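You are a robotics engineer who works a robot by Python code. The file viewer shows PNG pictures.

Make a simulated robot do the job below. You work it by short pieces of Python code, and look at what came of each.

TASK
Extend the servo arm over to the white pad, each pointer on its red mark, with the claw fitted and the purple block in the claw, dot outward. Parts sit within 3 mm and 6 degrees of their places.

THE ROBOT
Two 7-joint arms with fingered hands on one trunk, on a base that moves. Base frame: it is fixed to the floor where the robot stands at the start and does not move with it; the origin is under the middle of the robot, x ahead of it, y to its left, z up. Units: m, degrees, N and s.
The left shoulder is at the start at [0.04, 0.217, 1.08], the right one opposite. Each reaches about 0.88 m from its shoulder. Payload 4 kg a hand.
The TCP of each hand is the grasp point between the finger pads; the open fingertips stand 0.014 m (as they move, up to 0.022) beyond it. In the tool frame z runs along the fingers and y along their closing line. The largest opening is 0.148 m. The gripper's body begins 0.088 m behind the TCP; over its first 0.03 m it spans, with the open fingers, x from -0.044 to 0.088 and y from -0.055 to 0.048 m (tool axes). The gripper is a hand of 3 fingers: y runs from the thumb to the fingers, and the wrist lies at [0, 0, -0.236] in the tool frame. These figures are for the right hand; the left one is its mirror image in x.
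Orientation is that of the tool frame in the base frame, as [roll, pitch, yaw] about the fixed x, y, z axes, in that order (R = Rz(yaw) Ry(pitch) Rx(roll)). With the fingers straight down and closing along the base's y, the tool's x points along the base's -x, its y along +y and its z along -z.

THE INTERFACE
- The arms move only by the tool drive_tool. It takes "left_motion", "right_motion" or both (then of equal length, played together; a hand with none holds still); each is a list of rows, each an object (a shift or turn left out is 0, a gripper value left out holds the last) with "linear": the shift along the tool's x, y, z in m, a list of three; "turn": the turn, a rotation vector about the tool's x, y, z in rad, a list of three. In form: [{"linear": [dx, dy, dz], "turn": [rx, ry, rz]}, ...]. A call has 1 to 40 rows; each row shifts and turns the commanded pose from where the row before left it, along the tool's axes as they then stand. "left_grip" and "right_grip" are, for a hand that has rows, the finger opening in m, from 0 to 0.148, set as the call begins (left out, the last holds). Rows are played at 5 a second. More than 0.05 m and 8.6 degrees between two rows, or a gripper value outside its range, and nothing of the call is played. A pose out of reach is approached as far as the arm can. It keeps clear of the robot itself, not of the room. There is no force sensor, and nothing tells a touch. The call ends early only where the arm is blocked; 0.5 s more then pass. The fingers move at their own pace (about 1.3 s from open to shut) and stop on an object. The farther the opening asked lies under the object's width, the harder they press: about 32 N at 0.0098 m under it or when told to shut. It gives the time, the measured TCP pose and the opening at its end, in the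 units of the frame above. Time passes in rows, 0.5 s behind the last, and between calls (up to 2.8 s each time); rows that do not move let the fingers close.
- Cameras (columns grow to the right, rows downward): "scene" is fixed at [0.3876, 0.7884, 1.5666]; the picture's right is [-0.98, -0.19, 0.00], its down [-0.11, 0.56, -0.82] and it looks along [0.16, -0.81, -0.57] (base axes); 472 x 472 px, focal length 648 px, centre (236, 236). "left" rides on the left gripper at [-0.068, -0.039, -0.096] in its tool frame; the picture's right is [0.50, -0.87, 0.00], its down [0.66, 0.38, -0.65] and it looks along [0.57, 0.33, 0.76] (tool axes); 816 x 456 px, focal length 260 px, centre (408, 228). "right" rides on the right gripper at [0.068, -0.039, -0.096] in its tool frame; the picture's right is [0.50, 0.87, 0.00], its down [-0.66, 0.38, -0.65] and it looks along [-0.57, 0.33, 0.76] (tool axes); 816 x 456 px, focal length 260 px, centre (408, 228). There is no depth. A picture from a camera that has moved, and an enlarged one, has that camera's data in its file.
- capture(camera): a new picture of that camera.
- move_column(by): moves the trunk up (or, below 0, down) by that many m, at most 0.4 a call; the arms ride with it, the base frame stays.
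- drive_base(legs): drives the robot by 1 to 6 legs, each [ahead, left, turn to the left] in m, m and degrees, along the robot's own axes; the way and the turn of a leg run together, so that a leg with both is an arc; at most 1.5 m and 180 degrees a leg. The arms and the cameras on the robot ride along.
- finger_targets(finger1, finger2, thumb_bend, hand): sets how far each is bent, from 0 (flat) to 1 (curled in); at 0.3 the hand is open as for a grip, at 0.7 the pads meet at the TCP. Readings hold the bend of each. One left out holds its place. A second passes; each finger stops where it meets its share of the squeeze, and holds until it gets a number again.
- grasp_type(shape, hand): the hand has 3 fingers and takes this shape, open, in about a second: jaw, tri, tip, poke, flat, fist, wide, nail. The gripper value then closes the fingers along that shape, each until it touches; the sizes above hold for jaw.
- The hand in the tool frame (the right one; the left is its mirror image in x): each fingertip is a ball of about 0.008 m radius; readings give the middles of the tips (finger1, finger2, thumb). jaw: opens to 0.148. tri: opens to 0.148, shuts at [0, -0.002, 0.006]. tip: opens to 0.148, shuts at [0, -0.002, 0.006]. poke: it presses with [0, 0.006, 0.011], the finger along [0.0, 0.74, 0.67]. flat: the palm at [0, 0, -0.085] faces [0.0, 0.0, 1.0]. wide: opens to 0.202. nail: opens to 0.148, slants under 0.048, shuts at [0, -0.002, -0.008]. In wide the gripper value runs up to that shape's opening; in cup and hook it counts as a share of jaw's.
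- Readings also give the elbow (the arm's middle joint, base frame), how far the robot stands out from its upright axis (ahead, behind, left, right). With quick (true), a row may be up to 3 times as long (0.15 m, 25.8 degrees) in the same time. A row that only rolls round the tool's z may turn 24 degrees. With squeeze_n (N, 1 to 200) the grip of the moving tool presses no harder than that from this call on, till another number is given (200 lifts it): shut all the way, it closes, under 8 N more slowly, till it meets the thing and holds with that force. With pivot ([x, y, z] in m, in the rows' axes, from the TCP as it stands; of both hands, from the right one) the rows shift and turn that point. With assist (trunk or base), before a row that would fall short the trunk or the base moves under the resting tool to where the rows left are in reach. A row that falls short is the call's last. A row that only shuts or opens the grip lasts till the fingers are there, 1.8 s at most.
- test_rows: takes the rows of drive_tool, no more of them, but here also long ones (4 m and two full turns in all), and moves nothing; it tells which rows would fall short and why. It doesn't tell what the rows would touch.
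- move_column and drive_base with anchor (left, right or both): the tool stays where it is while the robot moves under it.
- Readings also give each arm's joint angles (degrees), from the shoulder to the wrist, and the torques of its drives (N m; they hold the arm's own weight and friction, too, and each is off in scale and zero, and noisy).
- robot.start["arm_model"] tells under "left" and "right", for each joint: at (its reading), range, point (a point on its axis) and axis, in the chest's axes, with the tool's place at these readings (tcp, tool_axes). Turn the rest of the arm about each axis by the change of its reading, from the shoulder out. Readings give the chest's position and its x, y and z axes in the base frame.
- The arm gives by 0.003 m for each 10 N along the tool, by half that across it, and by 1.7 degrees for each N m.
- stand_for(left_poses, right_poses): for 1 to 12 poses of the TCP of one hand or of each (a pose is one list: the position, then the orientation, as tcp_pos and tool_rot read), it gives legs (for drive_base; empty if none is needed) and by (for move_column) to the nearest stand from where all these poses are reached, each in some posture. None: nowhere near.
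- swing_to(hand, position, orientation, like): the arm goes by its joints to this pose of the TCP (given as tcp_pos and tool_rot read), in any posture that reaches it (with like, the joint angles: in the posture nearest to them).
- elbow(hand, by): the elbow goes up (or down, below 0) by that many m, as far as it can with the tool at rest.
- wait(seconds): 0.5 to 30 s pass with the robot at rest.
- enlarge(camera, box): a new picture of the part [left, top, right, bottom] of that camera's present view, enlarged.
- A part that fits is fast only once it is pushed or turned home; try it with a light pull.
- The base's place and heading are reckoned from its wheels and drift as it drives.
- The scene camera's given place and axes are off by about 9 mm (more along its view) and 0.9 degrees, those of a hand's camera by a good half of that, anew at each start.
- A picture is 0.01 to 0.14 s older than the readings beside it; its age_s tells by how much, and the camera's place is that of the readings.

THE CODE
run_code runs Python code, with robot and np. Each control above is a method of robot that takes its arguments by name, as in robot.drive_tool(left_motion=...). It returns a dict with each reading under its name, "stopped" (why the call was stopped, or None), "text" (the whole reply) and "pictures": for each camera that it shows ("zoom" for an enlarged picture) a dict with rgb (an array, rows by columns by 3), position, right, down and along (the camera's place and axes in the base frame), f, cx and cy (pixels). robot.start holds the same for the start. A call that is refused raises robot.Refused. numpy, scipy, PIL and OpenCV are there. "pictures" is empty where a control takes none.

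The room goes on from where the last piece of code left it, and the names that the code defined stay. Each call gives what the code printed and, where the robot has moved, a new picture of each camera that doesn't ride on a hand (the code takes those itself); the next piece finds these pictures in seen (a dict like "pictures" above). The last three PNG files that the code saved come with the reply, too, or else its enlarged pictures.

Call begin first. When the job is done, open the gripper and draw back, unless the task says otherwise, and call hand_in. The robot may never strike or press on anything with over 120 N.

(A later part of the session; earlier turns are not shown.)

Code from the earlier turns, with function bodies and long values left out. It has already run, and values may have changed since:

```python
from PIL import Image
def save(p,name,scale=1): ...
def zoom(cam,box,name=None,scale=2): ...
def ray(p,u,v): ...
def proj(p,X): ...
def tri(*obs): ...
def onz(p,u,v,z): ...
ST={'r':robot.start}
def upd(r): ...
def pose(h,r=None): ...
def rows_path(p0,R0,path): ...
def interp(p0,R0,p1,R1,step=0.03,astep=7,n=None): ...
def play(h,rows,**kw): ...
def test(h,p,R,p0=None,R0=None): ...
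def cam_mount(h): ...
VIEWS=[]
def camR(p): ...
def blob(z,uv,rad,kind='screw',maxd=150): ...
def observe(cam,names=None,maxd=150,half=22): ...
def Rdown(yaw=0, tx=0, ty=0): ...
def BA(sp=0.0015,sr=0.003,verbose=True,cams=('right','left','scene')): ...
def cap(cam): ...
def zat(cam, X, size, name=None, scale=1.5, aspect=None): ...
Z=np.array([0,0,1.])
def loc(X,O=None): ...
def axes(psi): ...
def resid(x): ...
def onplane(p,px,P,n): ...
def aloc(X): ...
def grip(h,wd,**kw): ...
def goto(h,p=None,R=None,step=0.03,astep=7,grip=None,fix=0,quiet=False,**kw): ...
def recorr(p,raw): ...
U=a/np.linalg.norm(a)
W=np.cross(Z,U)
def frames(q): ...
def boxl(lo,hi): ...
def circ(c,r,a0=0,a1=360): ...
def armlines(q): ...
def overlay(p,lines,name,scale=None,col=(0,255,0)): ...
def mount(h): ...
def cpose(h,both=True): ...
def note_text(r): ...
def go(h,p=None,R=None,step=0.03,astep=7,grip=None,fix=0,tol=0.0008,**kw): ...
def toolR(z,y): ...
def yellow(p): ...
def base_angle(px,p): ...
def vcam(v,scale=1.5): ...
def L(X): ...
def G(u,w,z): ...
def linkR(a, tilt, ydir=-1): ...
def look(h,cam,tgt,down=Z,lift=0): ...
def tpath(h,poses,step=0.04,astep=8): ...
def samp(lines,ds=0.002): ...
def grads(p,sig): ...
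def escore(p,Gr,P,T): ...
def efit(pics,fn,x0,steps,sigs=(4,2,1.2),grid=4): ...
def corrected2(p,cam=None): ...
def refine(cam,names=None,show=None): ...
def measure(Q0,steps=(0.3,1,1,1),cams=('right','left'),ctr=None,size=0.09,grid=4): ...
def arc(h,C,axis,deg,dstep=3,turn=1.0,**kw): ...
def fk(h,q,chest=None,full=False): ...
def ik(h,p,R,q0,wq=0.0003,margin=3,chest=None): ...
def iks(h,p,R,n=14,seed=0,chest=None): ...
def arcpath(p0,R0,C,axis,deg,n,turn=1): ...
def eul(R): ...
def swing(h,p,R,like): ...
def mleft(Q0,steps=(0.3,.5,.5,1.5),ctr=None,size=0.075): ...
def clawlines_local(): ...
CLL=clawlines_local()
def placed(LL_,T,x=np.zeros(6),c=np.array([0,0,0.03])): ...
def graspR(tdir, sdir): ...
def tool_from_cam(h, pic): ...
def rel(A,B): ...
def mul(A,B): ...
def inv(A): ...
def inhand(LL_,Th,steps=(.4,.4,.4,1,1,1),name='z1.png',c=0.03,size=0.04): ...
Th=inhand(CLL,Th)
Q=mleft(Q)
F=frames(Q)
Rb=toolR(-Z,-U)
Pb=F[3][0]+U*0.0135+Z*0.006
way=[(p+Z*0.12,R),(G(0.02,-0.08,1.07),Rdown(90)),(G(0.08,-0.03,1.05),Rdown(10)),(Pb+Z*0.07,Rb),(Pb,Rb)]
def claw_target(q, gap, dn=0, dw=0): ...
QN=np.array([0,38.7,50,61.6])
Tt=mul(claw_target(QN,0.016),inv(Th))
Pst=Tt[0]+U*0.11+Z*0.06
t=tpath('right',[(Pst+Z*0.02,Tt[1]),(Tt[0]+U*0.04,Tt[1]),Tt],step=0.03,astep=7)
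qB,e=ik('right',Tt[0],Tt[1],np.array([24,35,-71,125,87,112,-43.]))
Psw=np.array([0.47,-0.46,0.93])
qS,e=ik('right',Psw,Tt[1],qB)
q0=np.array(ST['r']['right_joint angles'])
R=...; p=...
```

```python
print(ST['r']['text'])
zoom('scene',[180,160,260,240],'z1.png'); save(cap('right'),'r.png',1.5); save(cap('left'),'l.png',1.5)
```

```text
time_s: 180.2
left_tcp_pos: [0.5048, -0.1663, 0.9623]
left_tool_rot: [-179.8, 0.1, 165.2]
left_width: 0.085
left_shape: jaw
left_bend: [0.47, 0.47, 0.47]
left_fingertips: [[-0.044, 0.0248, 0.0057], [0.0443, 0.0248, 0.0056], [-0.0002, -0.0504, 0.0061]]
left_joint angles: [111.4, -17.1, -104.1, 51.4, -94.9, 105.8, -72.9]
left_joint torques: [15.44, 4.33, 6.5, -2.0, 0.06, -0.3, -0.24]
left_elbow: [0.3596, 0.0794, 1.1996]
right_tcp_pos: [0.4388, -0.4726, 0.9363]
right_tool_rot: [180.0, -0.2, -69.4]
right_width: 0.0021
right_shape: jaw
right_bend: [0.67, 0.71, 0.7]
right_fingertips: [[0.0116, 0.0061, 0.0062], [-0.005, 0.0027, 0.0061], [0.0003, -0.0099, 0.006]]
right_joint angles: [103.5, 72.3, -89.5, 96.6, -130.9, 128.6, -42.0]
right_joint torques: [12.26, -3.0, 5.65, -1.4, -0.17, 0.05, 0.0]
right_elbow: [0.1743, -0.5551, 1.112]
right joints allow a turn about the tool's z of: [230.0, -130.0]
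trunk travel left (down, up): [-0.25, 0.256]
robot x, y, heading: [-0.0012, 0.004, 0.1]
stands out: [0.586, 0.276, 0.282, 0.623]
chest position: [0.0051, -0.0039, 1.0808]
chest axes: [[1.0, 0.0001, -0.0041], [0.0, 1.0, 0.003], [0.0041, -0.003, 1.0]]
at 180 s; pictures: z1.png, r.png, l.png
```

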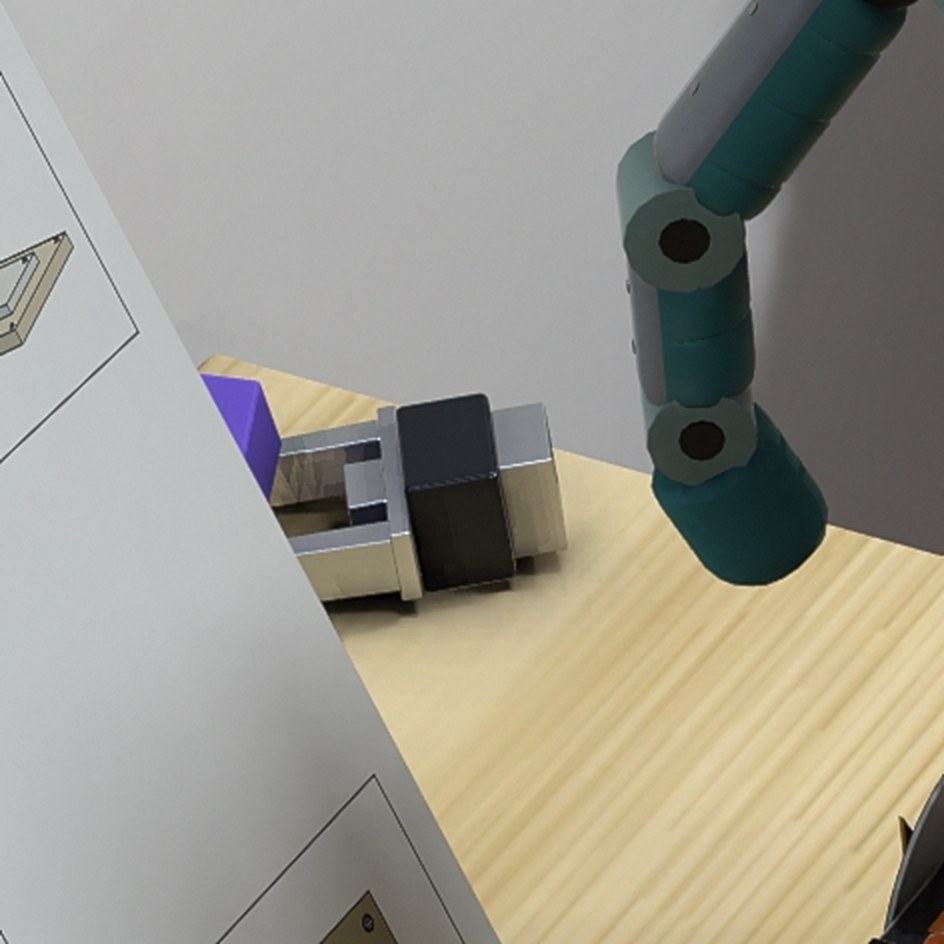

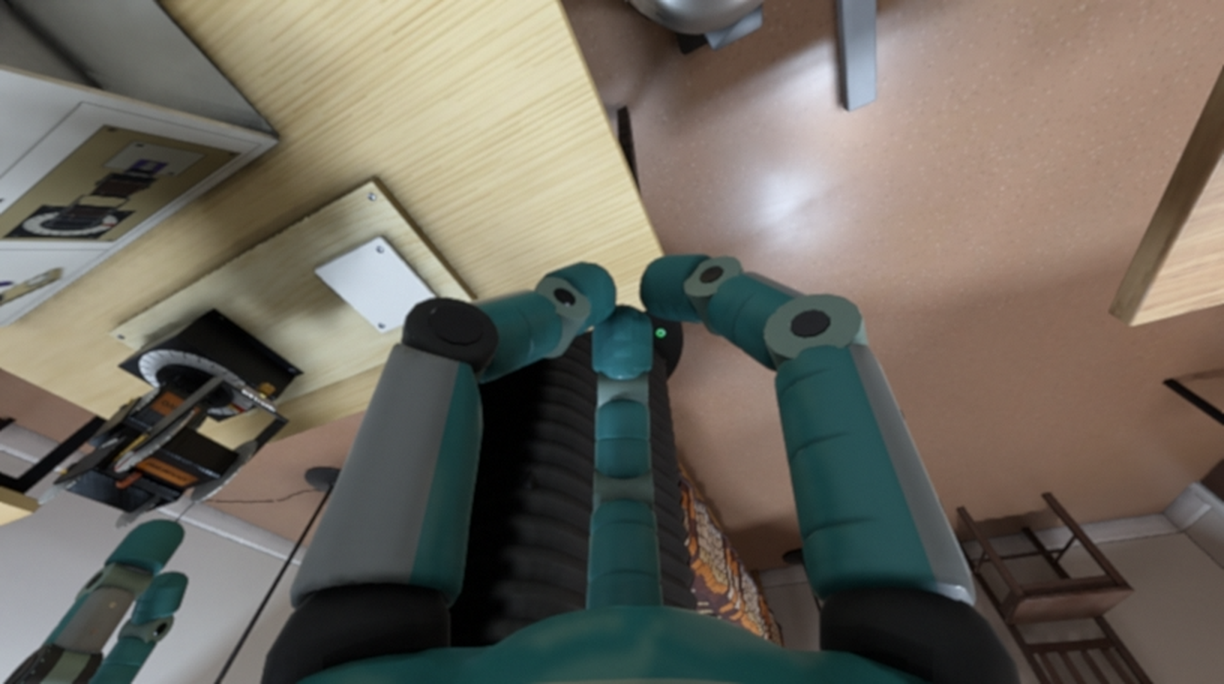

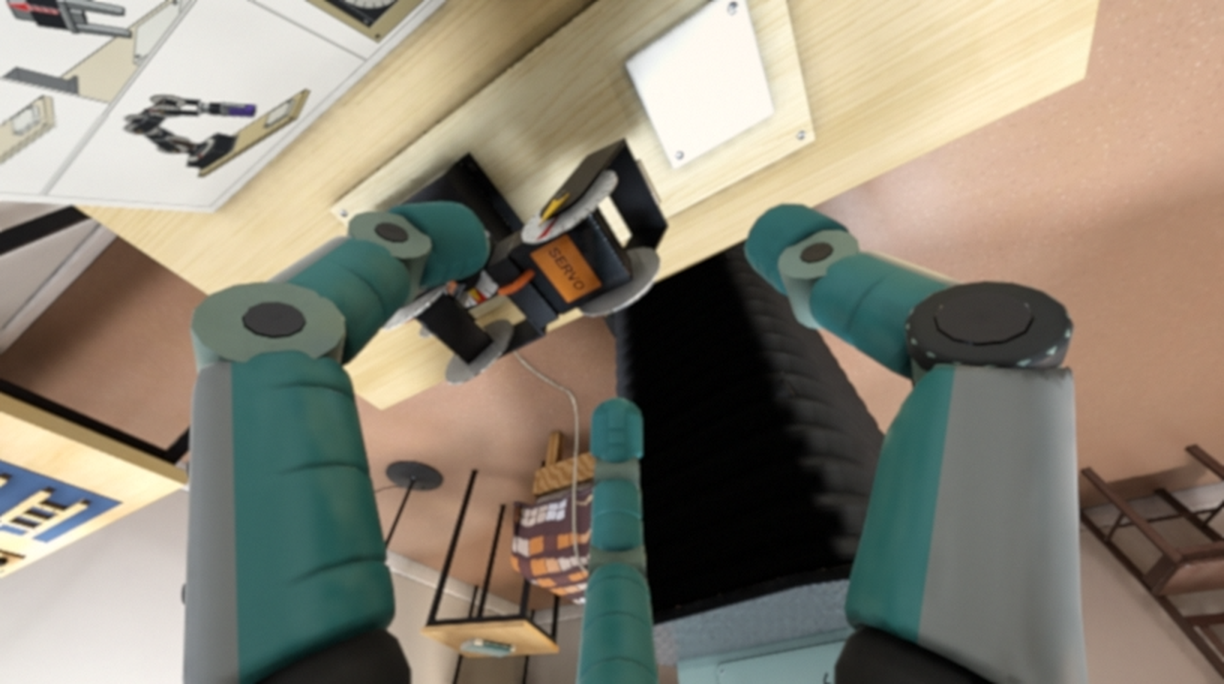

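```python
go('right',[0.52,-0.46,0.92],Rdown(-15),grip=0.148)
refine('right'); save(cap('right'),'r.png',1.5); B1=zat('right',[0.70,-0.45,0.735],0.09,'z1.png')
print(ST['r']['right_joint angles'])
```

```text
right at [ 0.5186 -0.4587  0.9214] err mm [-1.4  1.3  1.4] deg [ 0.41  0.19 -0.19] w 0.147
right refine n 3 [ 0.4  0.2 -0.5] [-0.03 -0.25  0.34] res mm 0.06
[88.6, 59.4, -72.7, 79.1, -142.9, 133.4, 75.1]
at 184 s; pictures: scene, r.png, z1.png
```

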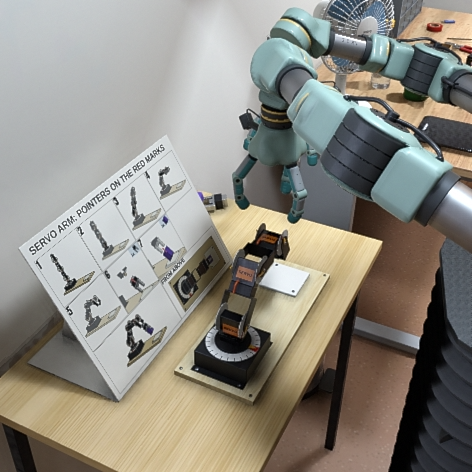

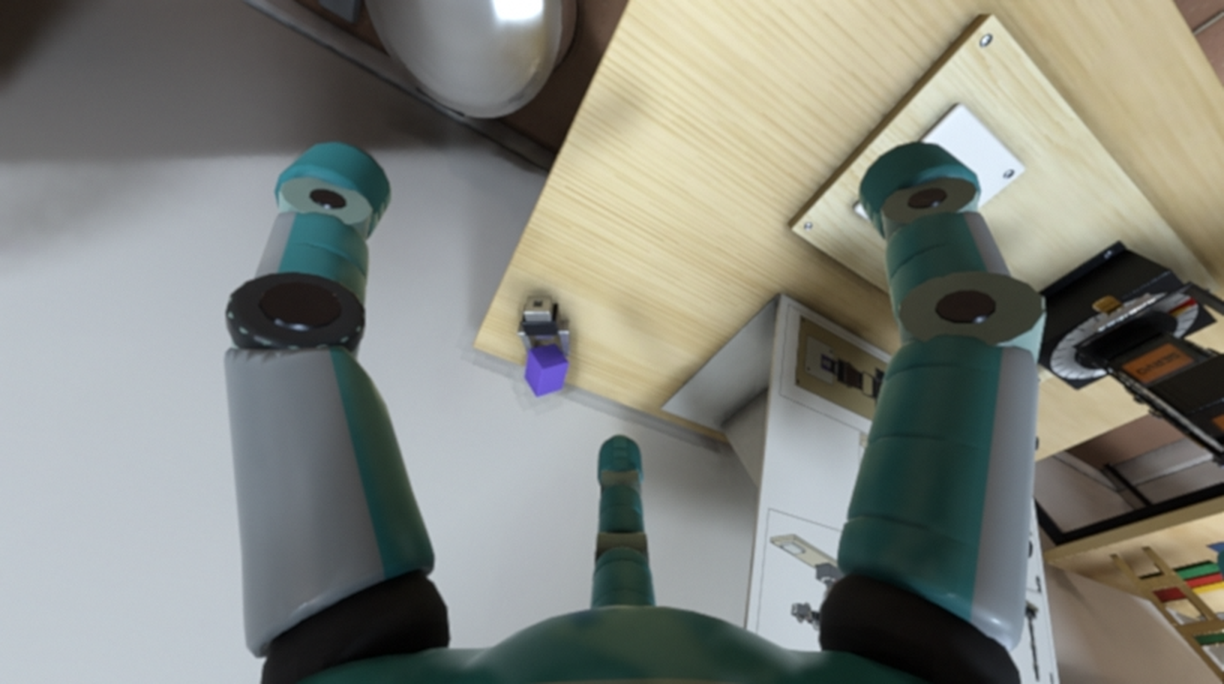

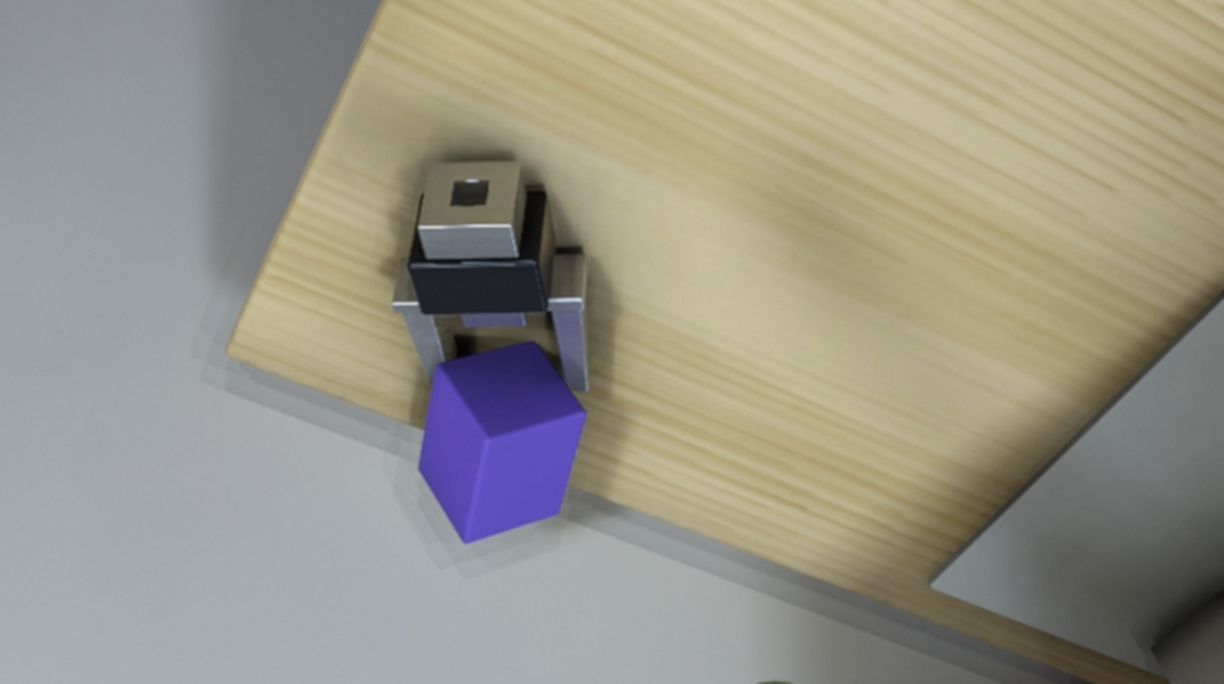

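```python
BC=np.array([0.715,-0.46,0.74])
B1=zat('right',BC,0.055,'z1.png')
go('left',G(0.0,-0.03,1.08))
Pv,Rv=look('right',np.array([0.60,-0.62,0.90]),BC+[0,0,0.03]); print(Pv,eul(Rv))
t=tpath('right',[(Pv,Rv)])
if 'every row' in t:
    go('right',Pv,Rv); refine('right'); save(cap('right'),'r.png',1.5); B2=zat('right',BC,0.055,'z2.png')
```

```text
left at [0.5117 0.0029 1.0828] err mm [-0.9  1.8  2.8] deg [ 0.01 -0.08 -0.05] w 0.085
[ 0.6593 -0.5375  0.8288] [172.00379893029495, 13.54671327038519, -156.6579348445287]
6 right hand would fall short: row 5, 6 (row 5: the arm is stretched; short by 0.014 m and 3.0 degrees; no clear posture reaches the last pose from here; it does with the base 0.071 m ahead and -0.071 to the left; it does with the tool turned by [-27.0, -12.0, -7.0] degrees about the base axes; with assist the robot looks for a place from which the rows are in reach)
right fingertips at the last pose, as now bent (base frame): [[0.581, -0.527, 0.812], [0.708, -0.472, 0.845], [0.697, -0.61, 0.812]]
at 186 s; pictures: scene, z1.png
```

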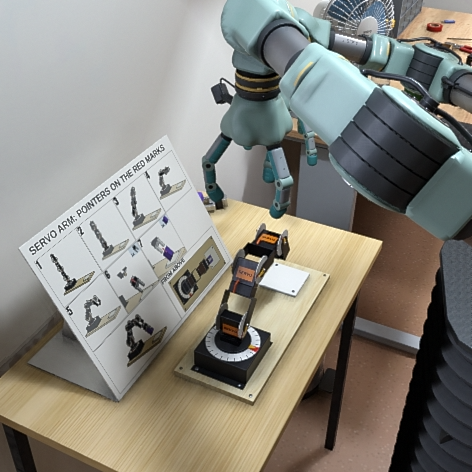

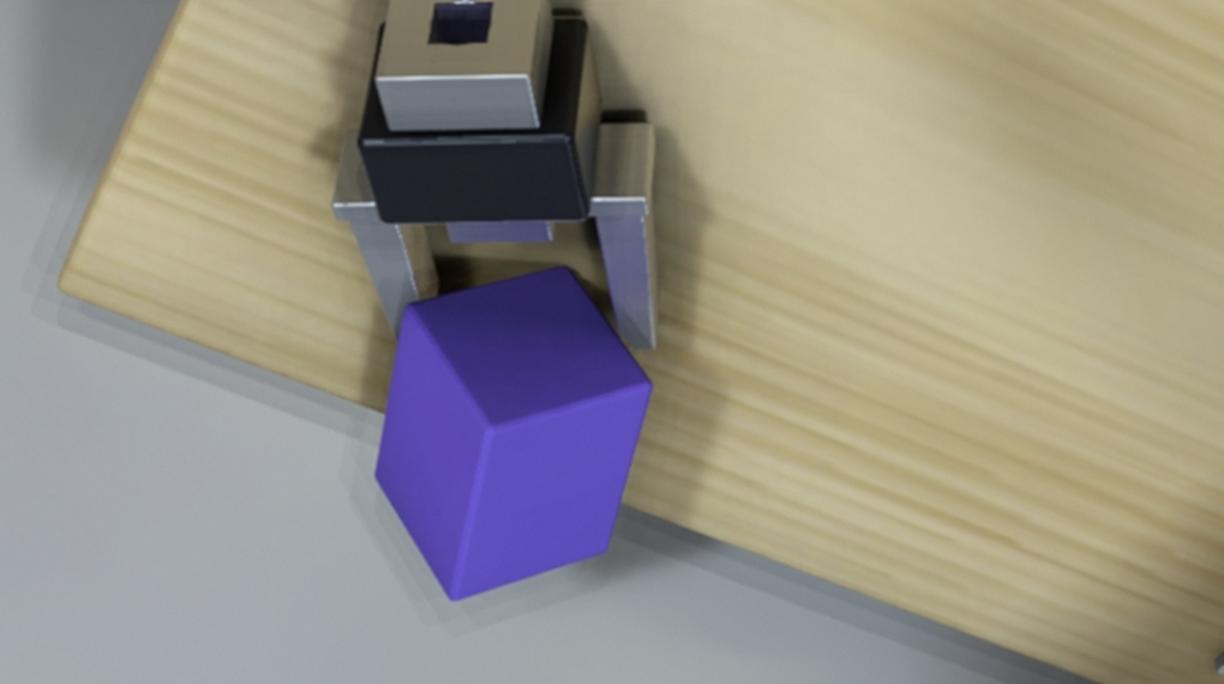

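```python
for cam,tg in [([0.52,-0.64,0.84],[0,0,0.05]),([0.50,-0.63,0.86],[0,0,0.07]),([0.48,-0.62,0.86],[0,0,0.07])]:
    Pv,Rv=look('right',np.array(cam),BC+tg); print(Pv,eul(Rv))
    t=tpath('right',[(Pv,Rv)])
    if 'every row' in t:
        go('right',Pv,Rv); refine('right'); save(cap('right'),'r.png',1.5); B2=zat('right',BC,0.055,'z2.png'); break
print(ST['r']['right_joint angles'],ST['r']['right_elbow'])
```

```text
[ 0.609  -0.5578  0.8136] [158.3552323822239, 32.5732293996293, -173.68415180892399]
6 every row is in reach
right fingertips at the last pose, as now bent (base frame): [[0.542, -0.525, 0.783], [0.661, -0.512, 0.86], [0.638, -0.63, 0.784]]
right at [ 0.616  -0.5612  0.8147] err mm [ 6.9 -3.4  1.1] deg [-0.21 -0.11  0.06] w 0.147
right refine n 2 [ 1.  -0.1  0.7] [ 0.12 -0.04 -0.05] res mm 0.1
[74.1, 50.0, -53.1, 19.0, -107.5, 95.7, 10.1] [0.2904, -0.481, 1.0285]
at 189 s; pictures: scene, r.png, z2.png
```

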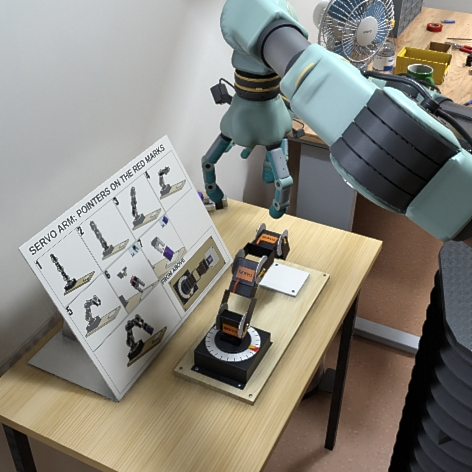

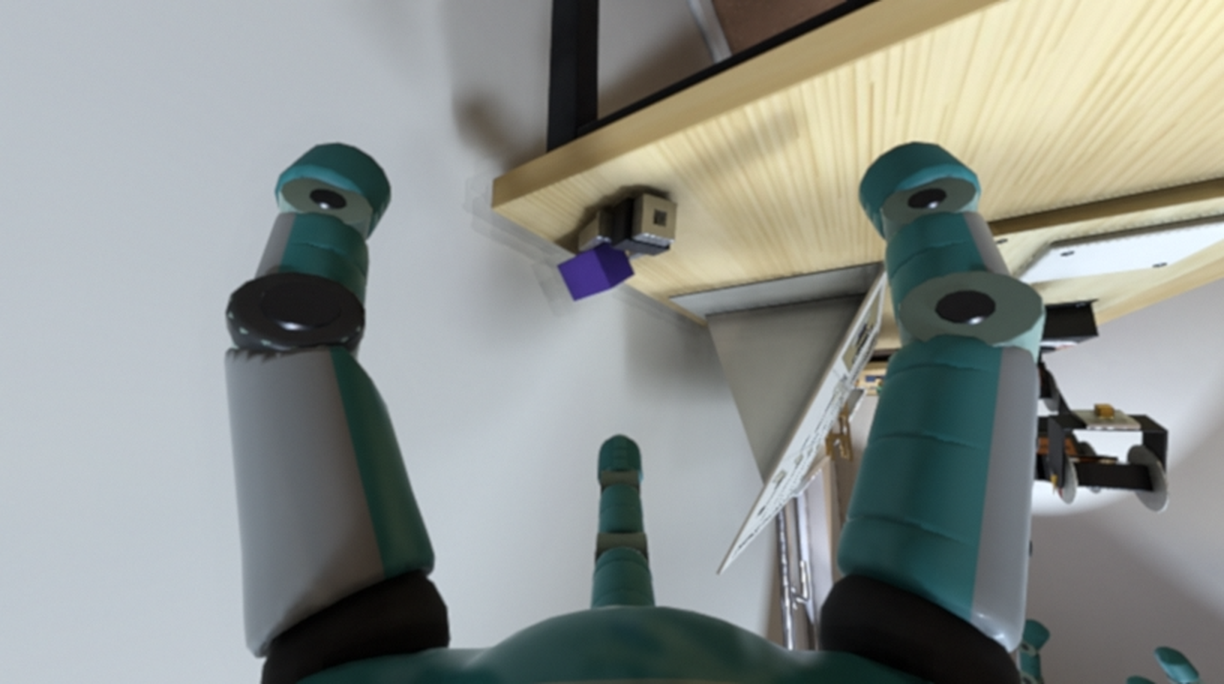

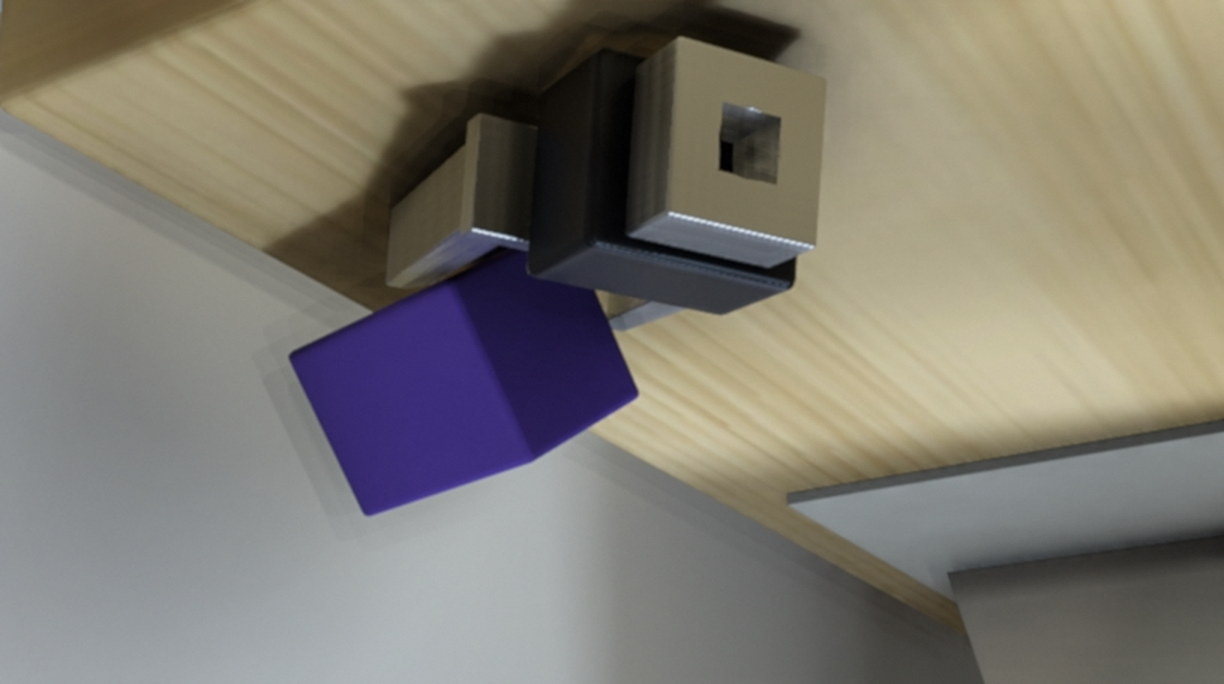

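```python
pa={'A':[(407,305),(453,283)],'B':[(490,430),(531,461)],'C':[(651,383),(638,395)],'A2':[(376,473),(290,355)],'B2':[(453,600),(367,516)],'sockL':[(376,76),(668,213)],'sockR':[(531,75),(814,249)],'jawR':[(656,349),(620,330)],'corner':[(59,287),(2,105)]}
PB={}
for k,v in pa.items(): PB[k],e=tri((B1,)+v[0],(B2,)+v[1]); print(k,PB[k],e.max().round(4))
print([np.linalg.norm(PB[a]-PB[b]).round(4) for a,b in(('A','B'),('B','C'),('A','A2'),('B','B2'))])
ZT=0.7212
e1=onz(B1,59,287,ZT); e2=onz(B1,1090,683,ZT); e3=onz(B1,183,0,ZT); print('corner',e1,L(e1),'far edge pt',e2,L(e2),'end edge',e3,L(e3))
# wall from the skirting seen in earlier views
v=vcam(VIEWS[0],1); 
print('skirting',[onz(v,*px,0.0) for px in [(232,35),(160,0)]])
save(VIEWS[0],'z1.png',1.5); save(VIEWS[1],'z2.png',1.5)
```

```text
A [ 0.715  -0.4939  0.7394] 0.0001
B [ 0.7153 -0.4775  0.7628] 0.0003
C [ 0.7155 -0.4539  0.7462] 0.0004
A2 [ 0.756  -0.4942  0.7389] 0.0004
B2 [ 0.7563 -0.4775  0.7629] 0.0003
sockL [ 0.6626 -0.5033  0.7496] 0.0004
sockR [ 0.657  -0.4822  0.7493] 0.0005
jawR [ 0.7202 -0.4532  0.7335] 0.0005
corner [ 0.7438 -0.5518  0.7212] 0.0003
[np.float64(0.0286), np.float64(0.0289), np.float64(0.0411), np.float64(0.041)]
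corner [ 0.7434 -0.5516  0.7212] [0.4756 0.334  0.7212] far edge pt [ 0.7983 -0.3517  0.7212] [0.2684 0.3361 0.7212] end edge [ 0.6781 -0.5354  0.7212] [0.4765 0.2666 0.7212]
skirting [array([ 0.6386, -0.9343,  0.    ]), array([ 0.6562, -1.151 ,  0.    ])]
at 189 s; pictures: z1.png, z2.png
```

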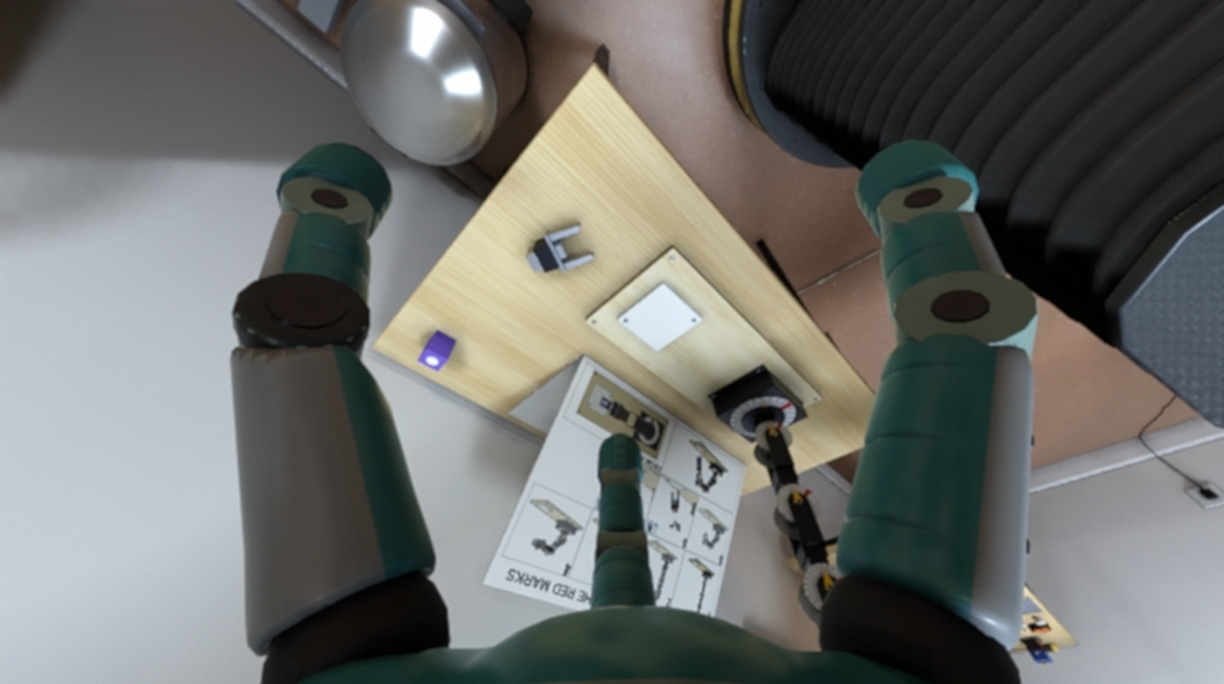

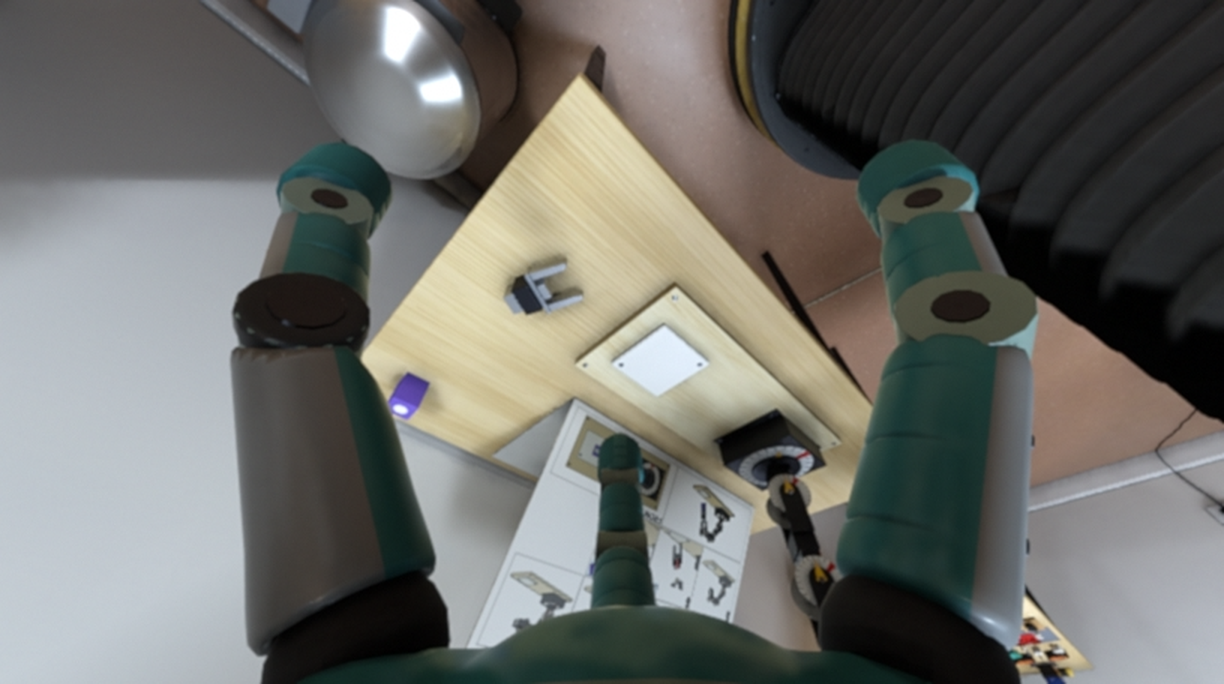

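```python
v=vcam(VIEWS[0]); print('skirting floor',[L(onz(v,*px,0.0)) for px in [(345,62),(268,0)]])
go('right',[0.47,-0.42,0.92],Rdown(0))
def ft(h,f1=None,f2=None,th=None):
    kw={k:float(v) for k,v in(('finger1',f1),('finger2',f2),('thumb_bend',th)) if v is not None}
    r=upd(robot.finger_targets(hand=h,**kw)); print(r[h+'_bend'],r[h+'_fingertips'],r[h+'_width']); return r
go('left',G(-0.12,-0.02,1.12))
ims=[]
for b in [0.0,0.15,0.5,0.6,0.7,0.8,0.9,1.0]:
    print(b,end=' '); ft('right',0.4,0.4,b)
    if b in(0.0,0.8,0.9,1.0): ims.append(cap('right')['rgb'])
Image.fromarray(np.vstack([np.hstack(ims[:2]),np.hstack(ims[2:])]).astype(np.uint8)).save('z1.png')
for b in [0.5,0.55,0.6,0.62,0.64]:
    print(b,end=' '); ft('right',b,b,None)
zat('scene',cpose('right')[0]+Z*0.03,0.08,'z2.png',2);
```

```text
skirting floor [array([0.8704, 0.3539, 0.    ]), array([1.0335, 0.3589, 0.    ])]
right at [ 0.4634 -0.4175  0.918 ] err mm [-6.6  2.5 -2. ] deg [-0.06 -0.15 -0.29] w 0.147
left at [0.5524 0.1148 1.1229] err mm [-0.4  0.3  2.9] deg [-0.06  0.14  0.02] w 0.085
0.0 [0.39, 0.39, 0.01] [[0.0566, 0.0319, 0.0065], [-0.0565, 0.0317, 0.0056], [0.0007, -0.1123, -0.0138]] 0.141
0.15 [0.4, 0.4, 0.3] [[0.0554, 0.0325, 0.0063], [-0.0545, 0.032, 0.0061], [0.0004, -0.0992, -0.0022]] 0.127
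0.5 [0.4, 0.4, 0.37] [[0.0554, 0.0325, 0.0063], [-0.0545, 0.032, 0.0061], [-0.0001, -0.0607, 0.0099]] 0.0919
0.6 [0.4, 0.4, 0.6] [[0.0554, 0.0325, 0.0063], [-0.0545, 0.032, 0.0061], [0.0004, -0.0262, 0.0063]] 0.0652
0.7 [0.4, 0.4, 0.7] [[0.0554, 0.0325, 0.0063], [-0.0545, 0.032, 0.0061], [-0.0004, -0.0078, 0.006]] 0.0528
0.8 [0.4, 0.4, 0.8] [[0.0554, 0.0325, 0.0063], [-0.0545, 0.032, 0.0061], [-0.0008, 0.0088, -0.0064]] 0.0456
0.9 [0.4, 0.4, 0.93] [[0.0554, 0.0325, 0.0063], [-0.0545, 0.032, 0.0061], [0.0004, 0.0212, -0.0257]] 0.0491
1.0 [0.4, 0.4, 1.0] [[0.0554, 0.0325, 0.0063], [-0.0545, 0.032, 0.0061], [0.0006, 0.0274, -0.0437]] 0.0595
0.5 [0.5, 0.5, 1.0] [[0.039, 0.022, 0.0061], [-0.0394, 0.0224, 0.0056], [0.0, 0.0289, -0.0377]] 0.044
0.55 [0.55, 0.55, 1.0] [[0.0311, 0.0179, 0.0067], [-0.0309, 0.0176, 0.0055], [0.0, 0.0289, -0.0377]] 0.0399
0.6 [0.6, 0.6, 1.0] [[0.0232, 0.013, 0.0058], [-0.0228, 0.0121, 0.0054], [0.0, 0.0289, -0.0377]] 0.0371
0.62 [0.62, 0.62, 1.0] [[0.0195, 0.0119, 0.0064], [-0.0186, 0.0106, 0.006], [0.0, 0.0289, -0.0377]] 0.0361
0.64 [0.64, 0.64, 1.0] [[0.0178, 0.0098, 0.0055], [-0.0172, 0.0087, 0.0058], [0.0, 0.0289, -0.0377]] 0.0357
at 207 s; pictures: scene, z1.png, z2.png
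```

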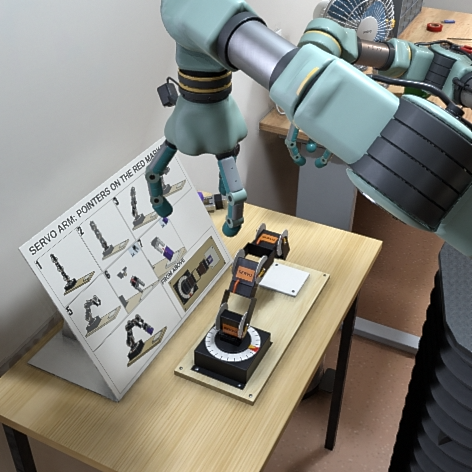

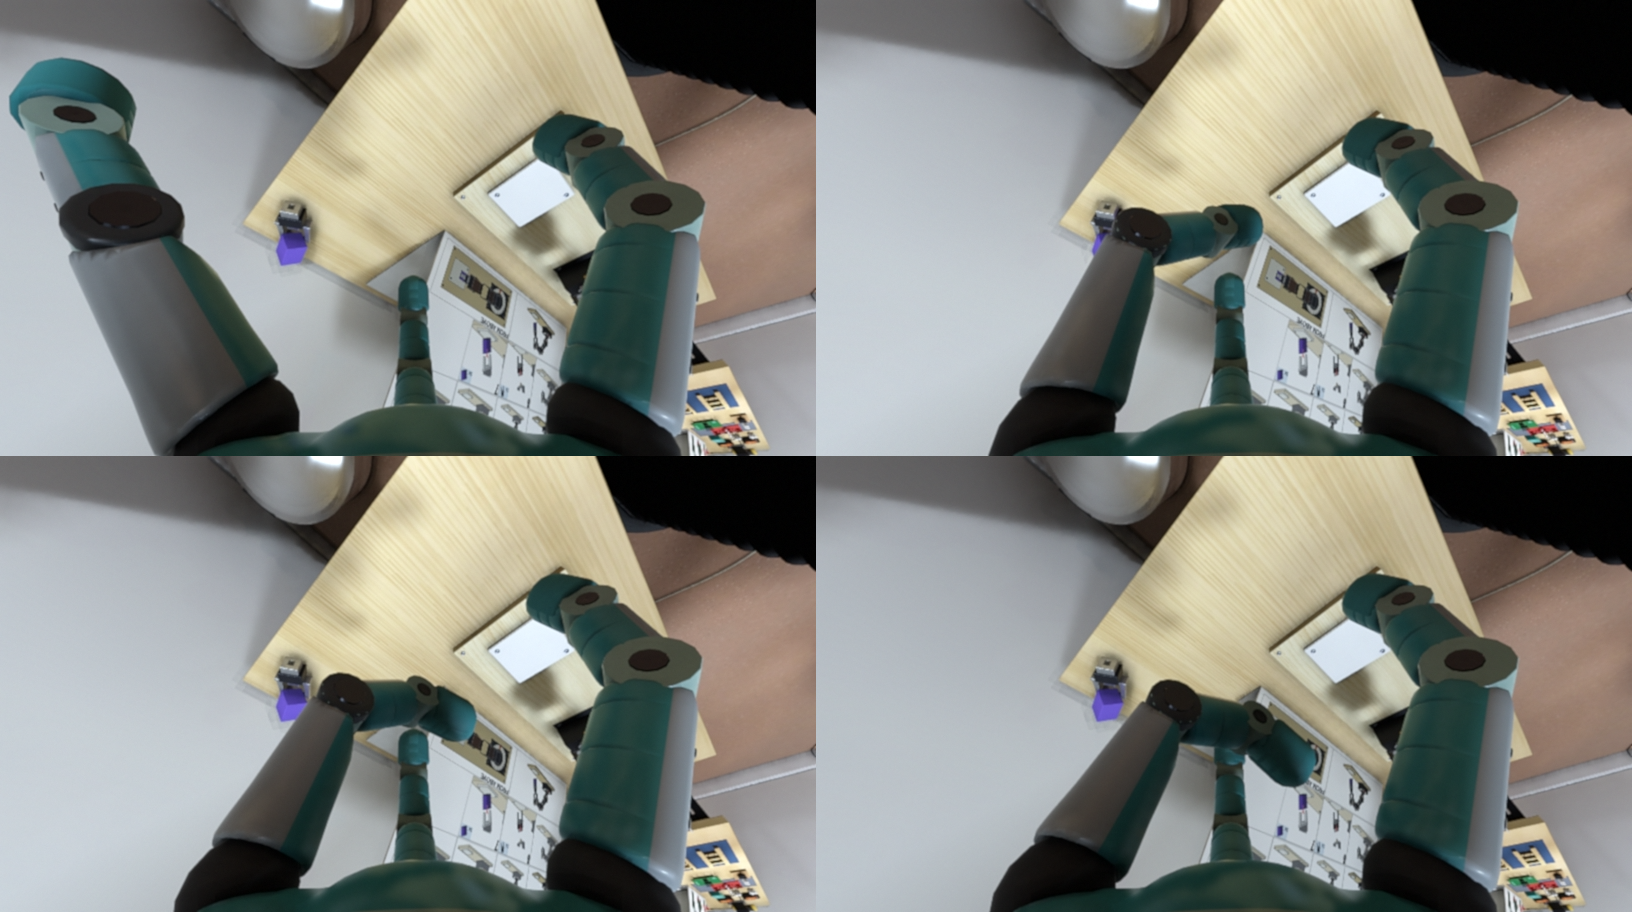

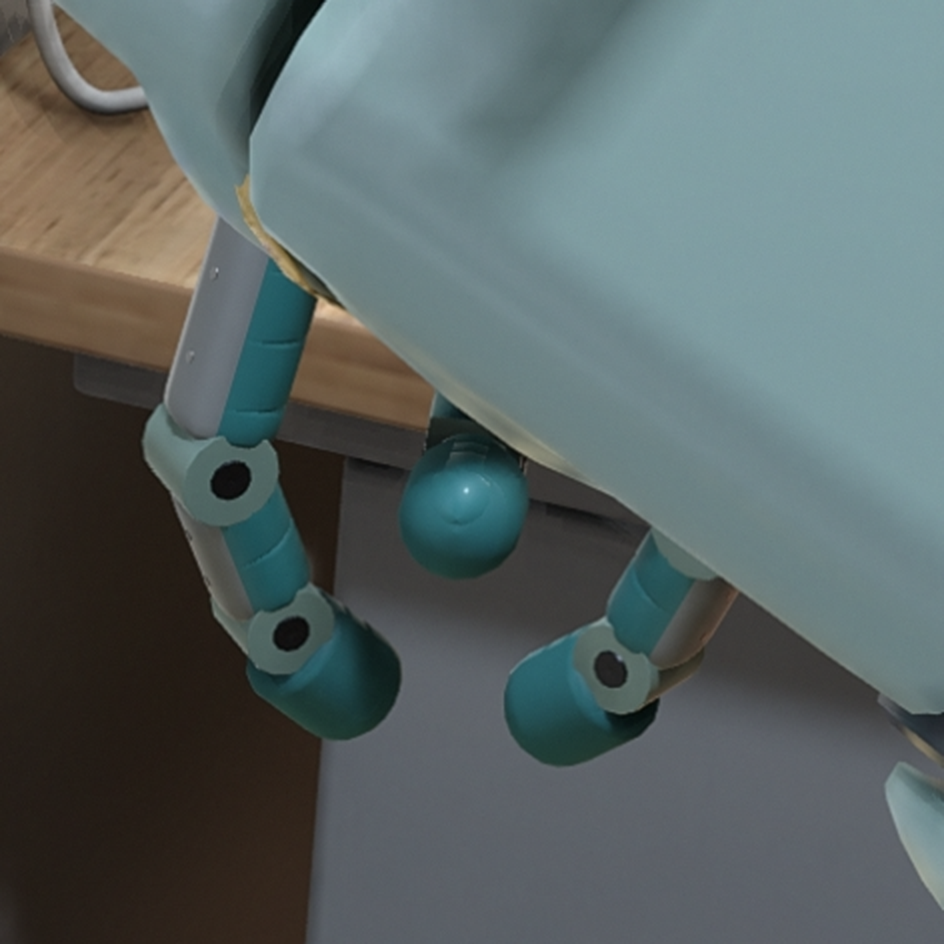

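```python
BLL=boxl([-.015,-.015,0],[.015,.015,.042])+[np.stack([0.007*np.cos(np.linspace(0,2*np.pi,17)),0.007*np.sin(np.linspace(0,2*np.pi,17)),np.full(17,.042)],1)]
def orth(x,z):
    z=np.array(z)/np.linalg.norm(z); x=np.array(x)-z*(np.array(x)@z); x/=np.linalg.norm(x); return np.stack([x,np.cross(z,x),z],1)
Rb_=orth(PB['C']-PB['B'],PB['B2']-PB['B']); Tb=((PB['A']+PB['C'])/2-Rb_[:,2]*0.0005,Rb_)
x=efit([B1,B2],lambda x:placed(BLL[:-1],Tb,x),np.zeros(6),[.3,.3,.3,.5,.5,.5],sigs=(2,1.2),grid=0); Tb=placed(None,Tb,x); print(x,Tb)
cxv=PB['sockR']-PB['sockL']; Rc_=orth(cxv,[0.967,0.255,-0.125]); Tc=((PB['sockL']+PB['sockR'])/2-Rc_[:,1]*0.0108*np.sign(Rc_[2,1]),Rc_)
x=efit([B1,B2],lambda x:placed(CLL,Tc,x),np.zeros(6),[.4,.4,.4,1,1,1],sigs=(3,2,1.2),grid=2); Tc=placed(None,Tc,x); print(x,Tc)
overlay(B1,placed(CLL,Tc)+placed(BLL,Tb),'z1.png'); overlay(B2,placed(CLL,Tc)+placed(BLL,Tb),'z2.png')
ca=Tc[1][:,2].copy(); ca[2]=0; ca/=np.linalg.norm(ca)
g=np.radians(27); Rg=toolR(-Z*np.cos(g)+ca*np.sin(g),-ca)
pin=Tc[0]+Tc[1][:,2]*0.019; pin[2]=0.7378
Pg=pin-Rg@[0,0.013,0.006]; print(Pg,eul(Rg))
tpath('right',[(np.array([0.55,-0.47,0.86]),Rdown(60)),(Pg-Rg[:,2]*0.06,Rg),(Pg,Rg),(Pg-ca*0.06,Rg),(Pg-ca*0.2+[0,0.1,0],Rg)]);
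```

```text
[ 0.268  -0.2615 -0.1706 -0.015   1.3853  0.4438] (array([ 0.7146, -0.4744,  0.7428]), array([[-0.0222, -0.0025,  0.9998],
       [ 0.8225,  0.5685,  0.0197],
       [-0.5684,  0.8227, -0.0106]]))
[ 0.924  -0.917   0.2332  1.2685  1.5714  0.0494] (array([ 0.6587, -0.4931,  0.7384]), array([[-0.2824,  0.1385,  0.9493],
       [ 0.9593,  0.0473,  0.2784],
       [-0.0063,  0.9892, -0.1462]]))
[ 0.6853 -0.4853  0.749 ] [-153.0, 0.0, -73.65256359895714]
23 every row is in reach
right fingertips at the last pose, as now bent (base frame): [[0.494, -0.459, 0.739], [0.485, -0.426, 0.74], [0.454, -0.453, 0.77]]
at 207 s; pictures: scene, z1.png, z2.png
```

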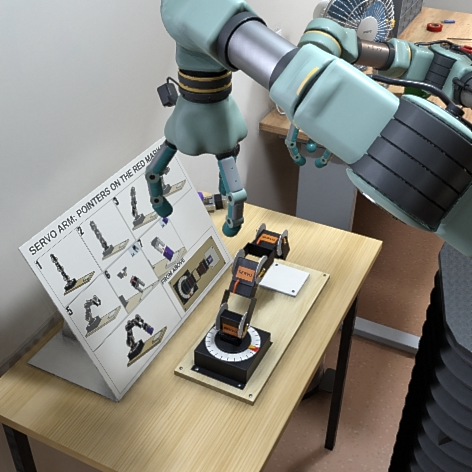

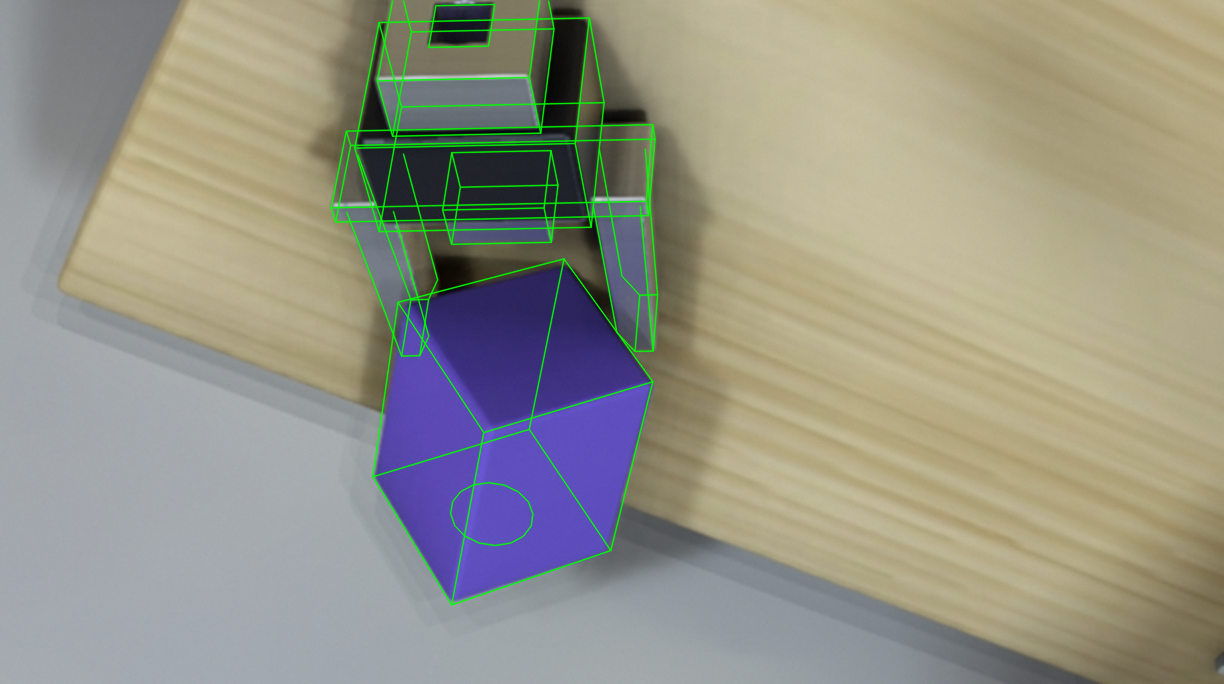

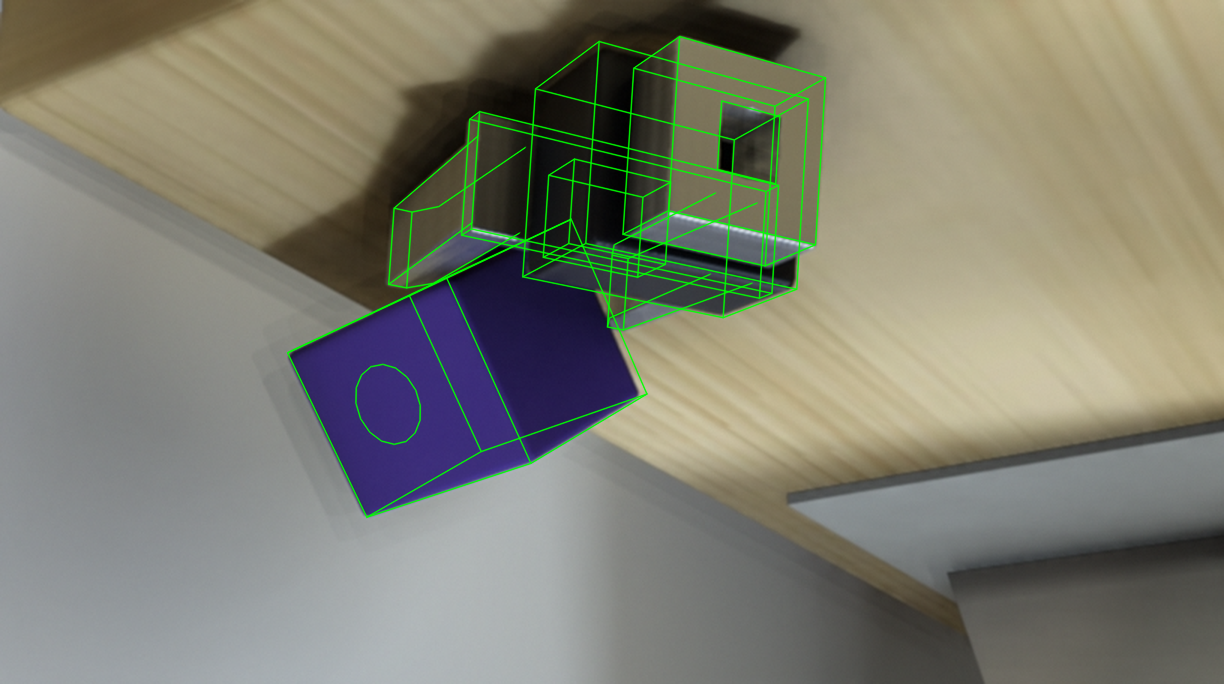

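```python
ft('right',0.53,0.53,1.0)
go('right',np.array([0.55,-0.47,0.86]),Rdown(60)); go('right',Pg+Z*0.06-ca*0.02,Rg,fix=1); go('right',Pg+Z*0.025-ca*0.005,Rg,step=0.012,fix=1)
print(ST['r']['right_joint angles'],ST['r']['right_fingertips'])
refine('right'); pr=zat('right',Tc[0]+ca*0.04,0.06); overlay(pr,placed(CLL,Tc)+placed(BLL,Tb),'z1.png'); save(cap('right'),'r.png',1.5)
```

```text
[0.53, 0.53, 1.0] [[0.0349, 0.0196, 0.0058], [-0.0339, 0.0205, 0.0058], [0.0, 0.0289, -0.0377]] 0.0416
right at [ 0.5521 -0.4713  0.8603] err mm [ 2.1 -1.3  0.3] deg [-0.23 -0.02 -0.11] w 0.0416
right at [ 0.6653 -0.4899  0.8089] err mm [-0.8  1.  -0.2] deg [-0.1  -0.12  0.02] w 0.0413
right at [ 0.6802 -0.4869  0.7738] err mm [-0.3 -0.2 -0.3] deg [ 0.15 -0.19  0.16] w 0.0416
[72.7, 47.3, -69.3, 44.7, -113.0, 72.5, -44.1] [[0.0349, 0.0196, 0.0058], [-0.0339, 0.0205, 0.0058], [0.0, 0.0289, -0.0377]]
right refine n 1 [0.6 0.5 0.2] [ 0.07 -0.02 -0.14] res mm 0.02
at 216 s; pictures: scene, z1.png, r.png
```

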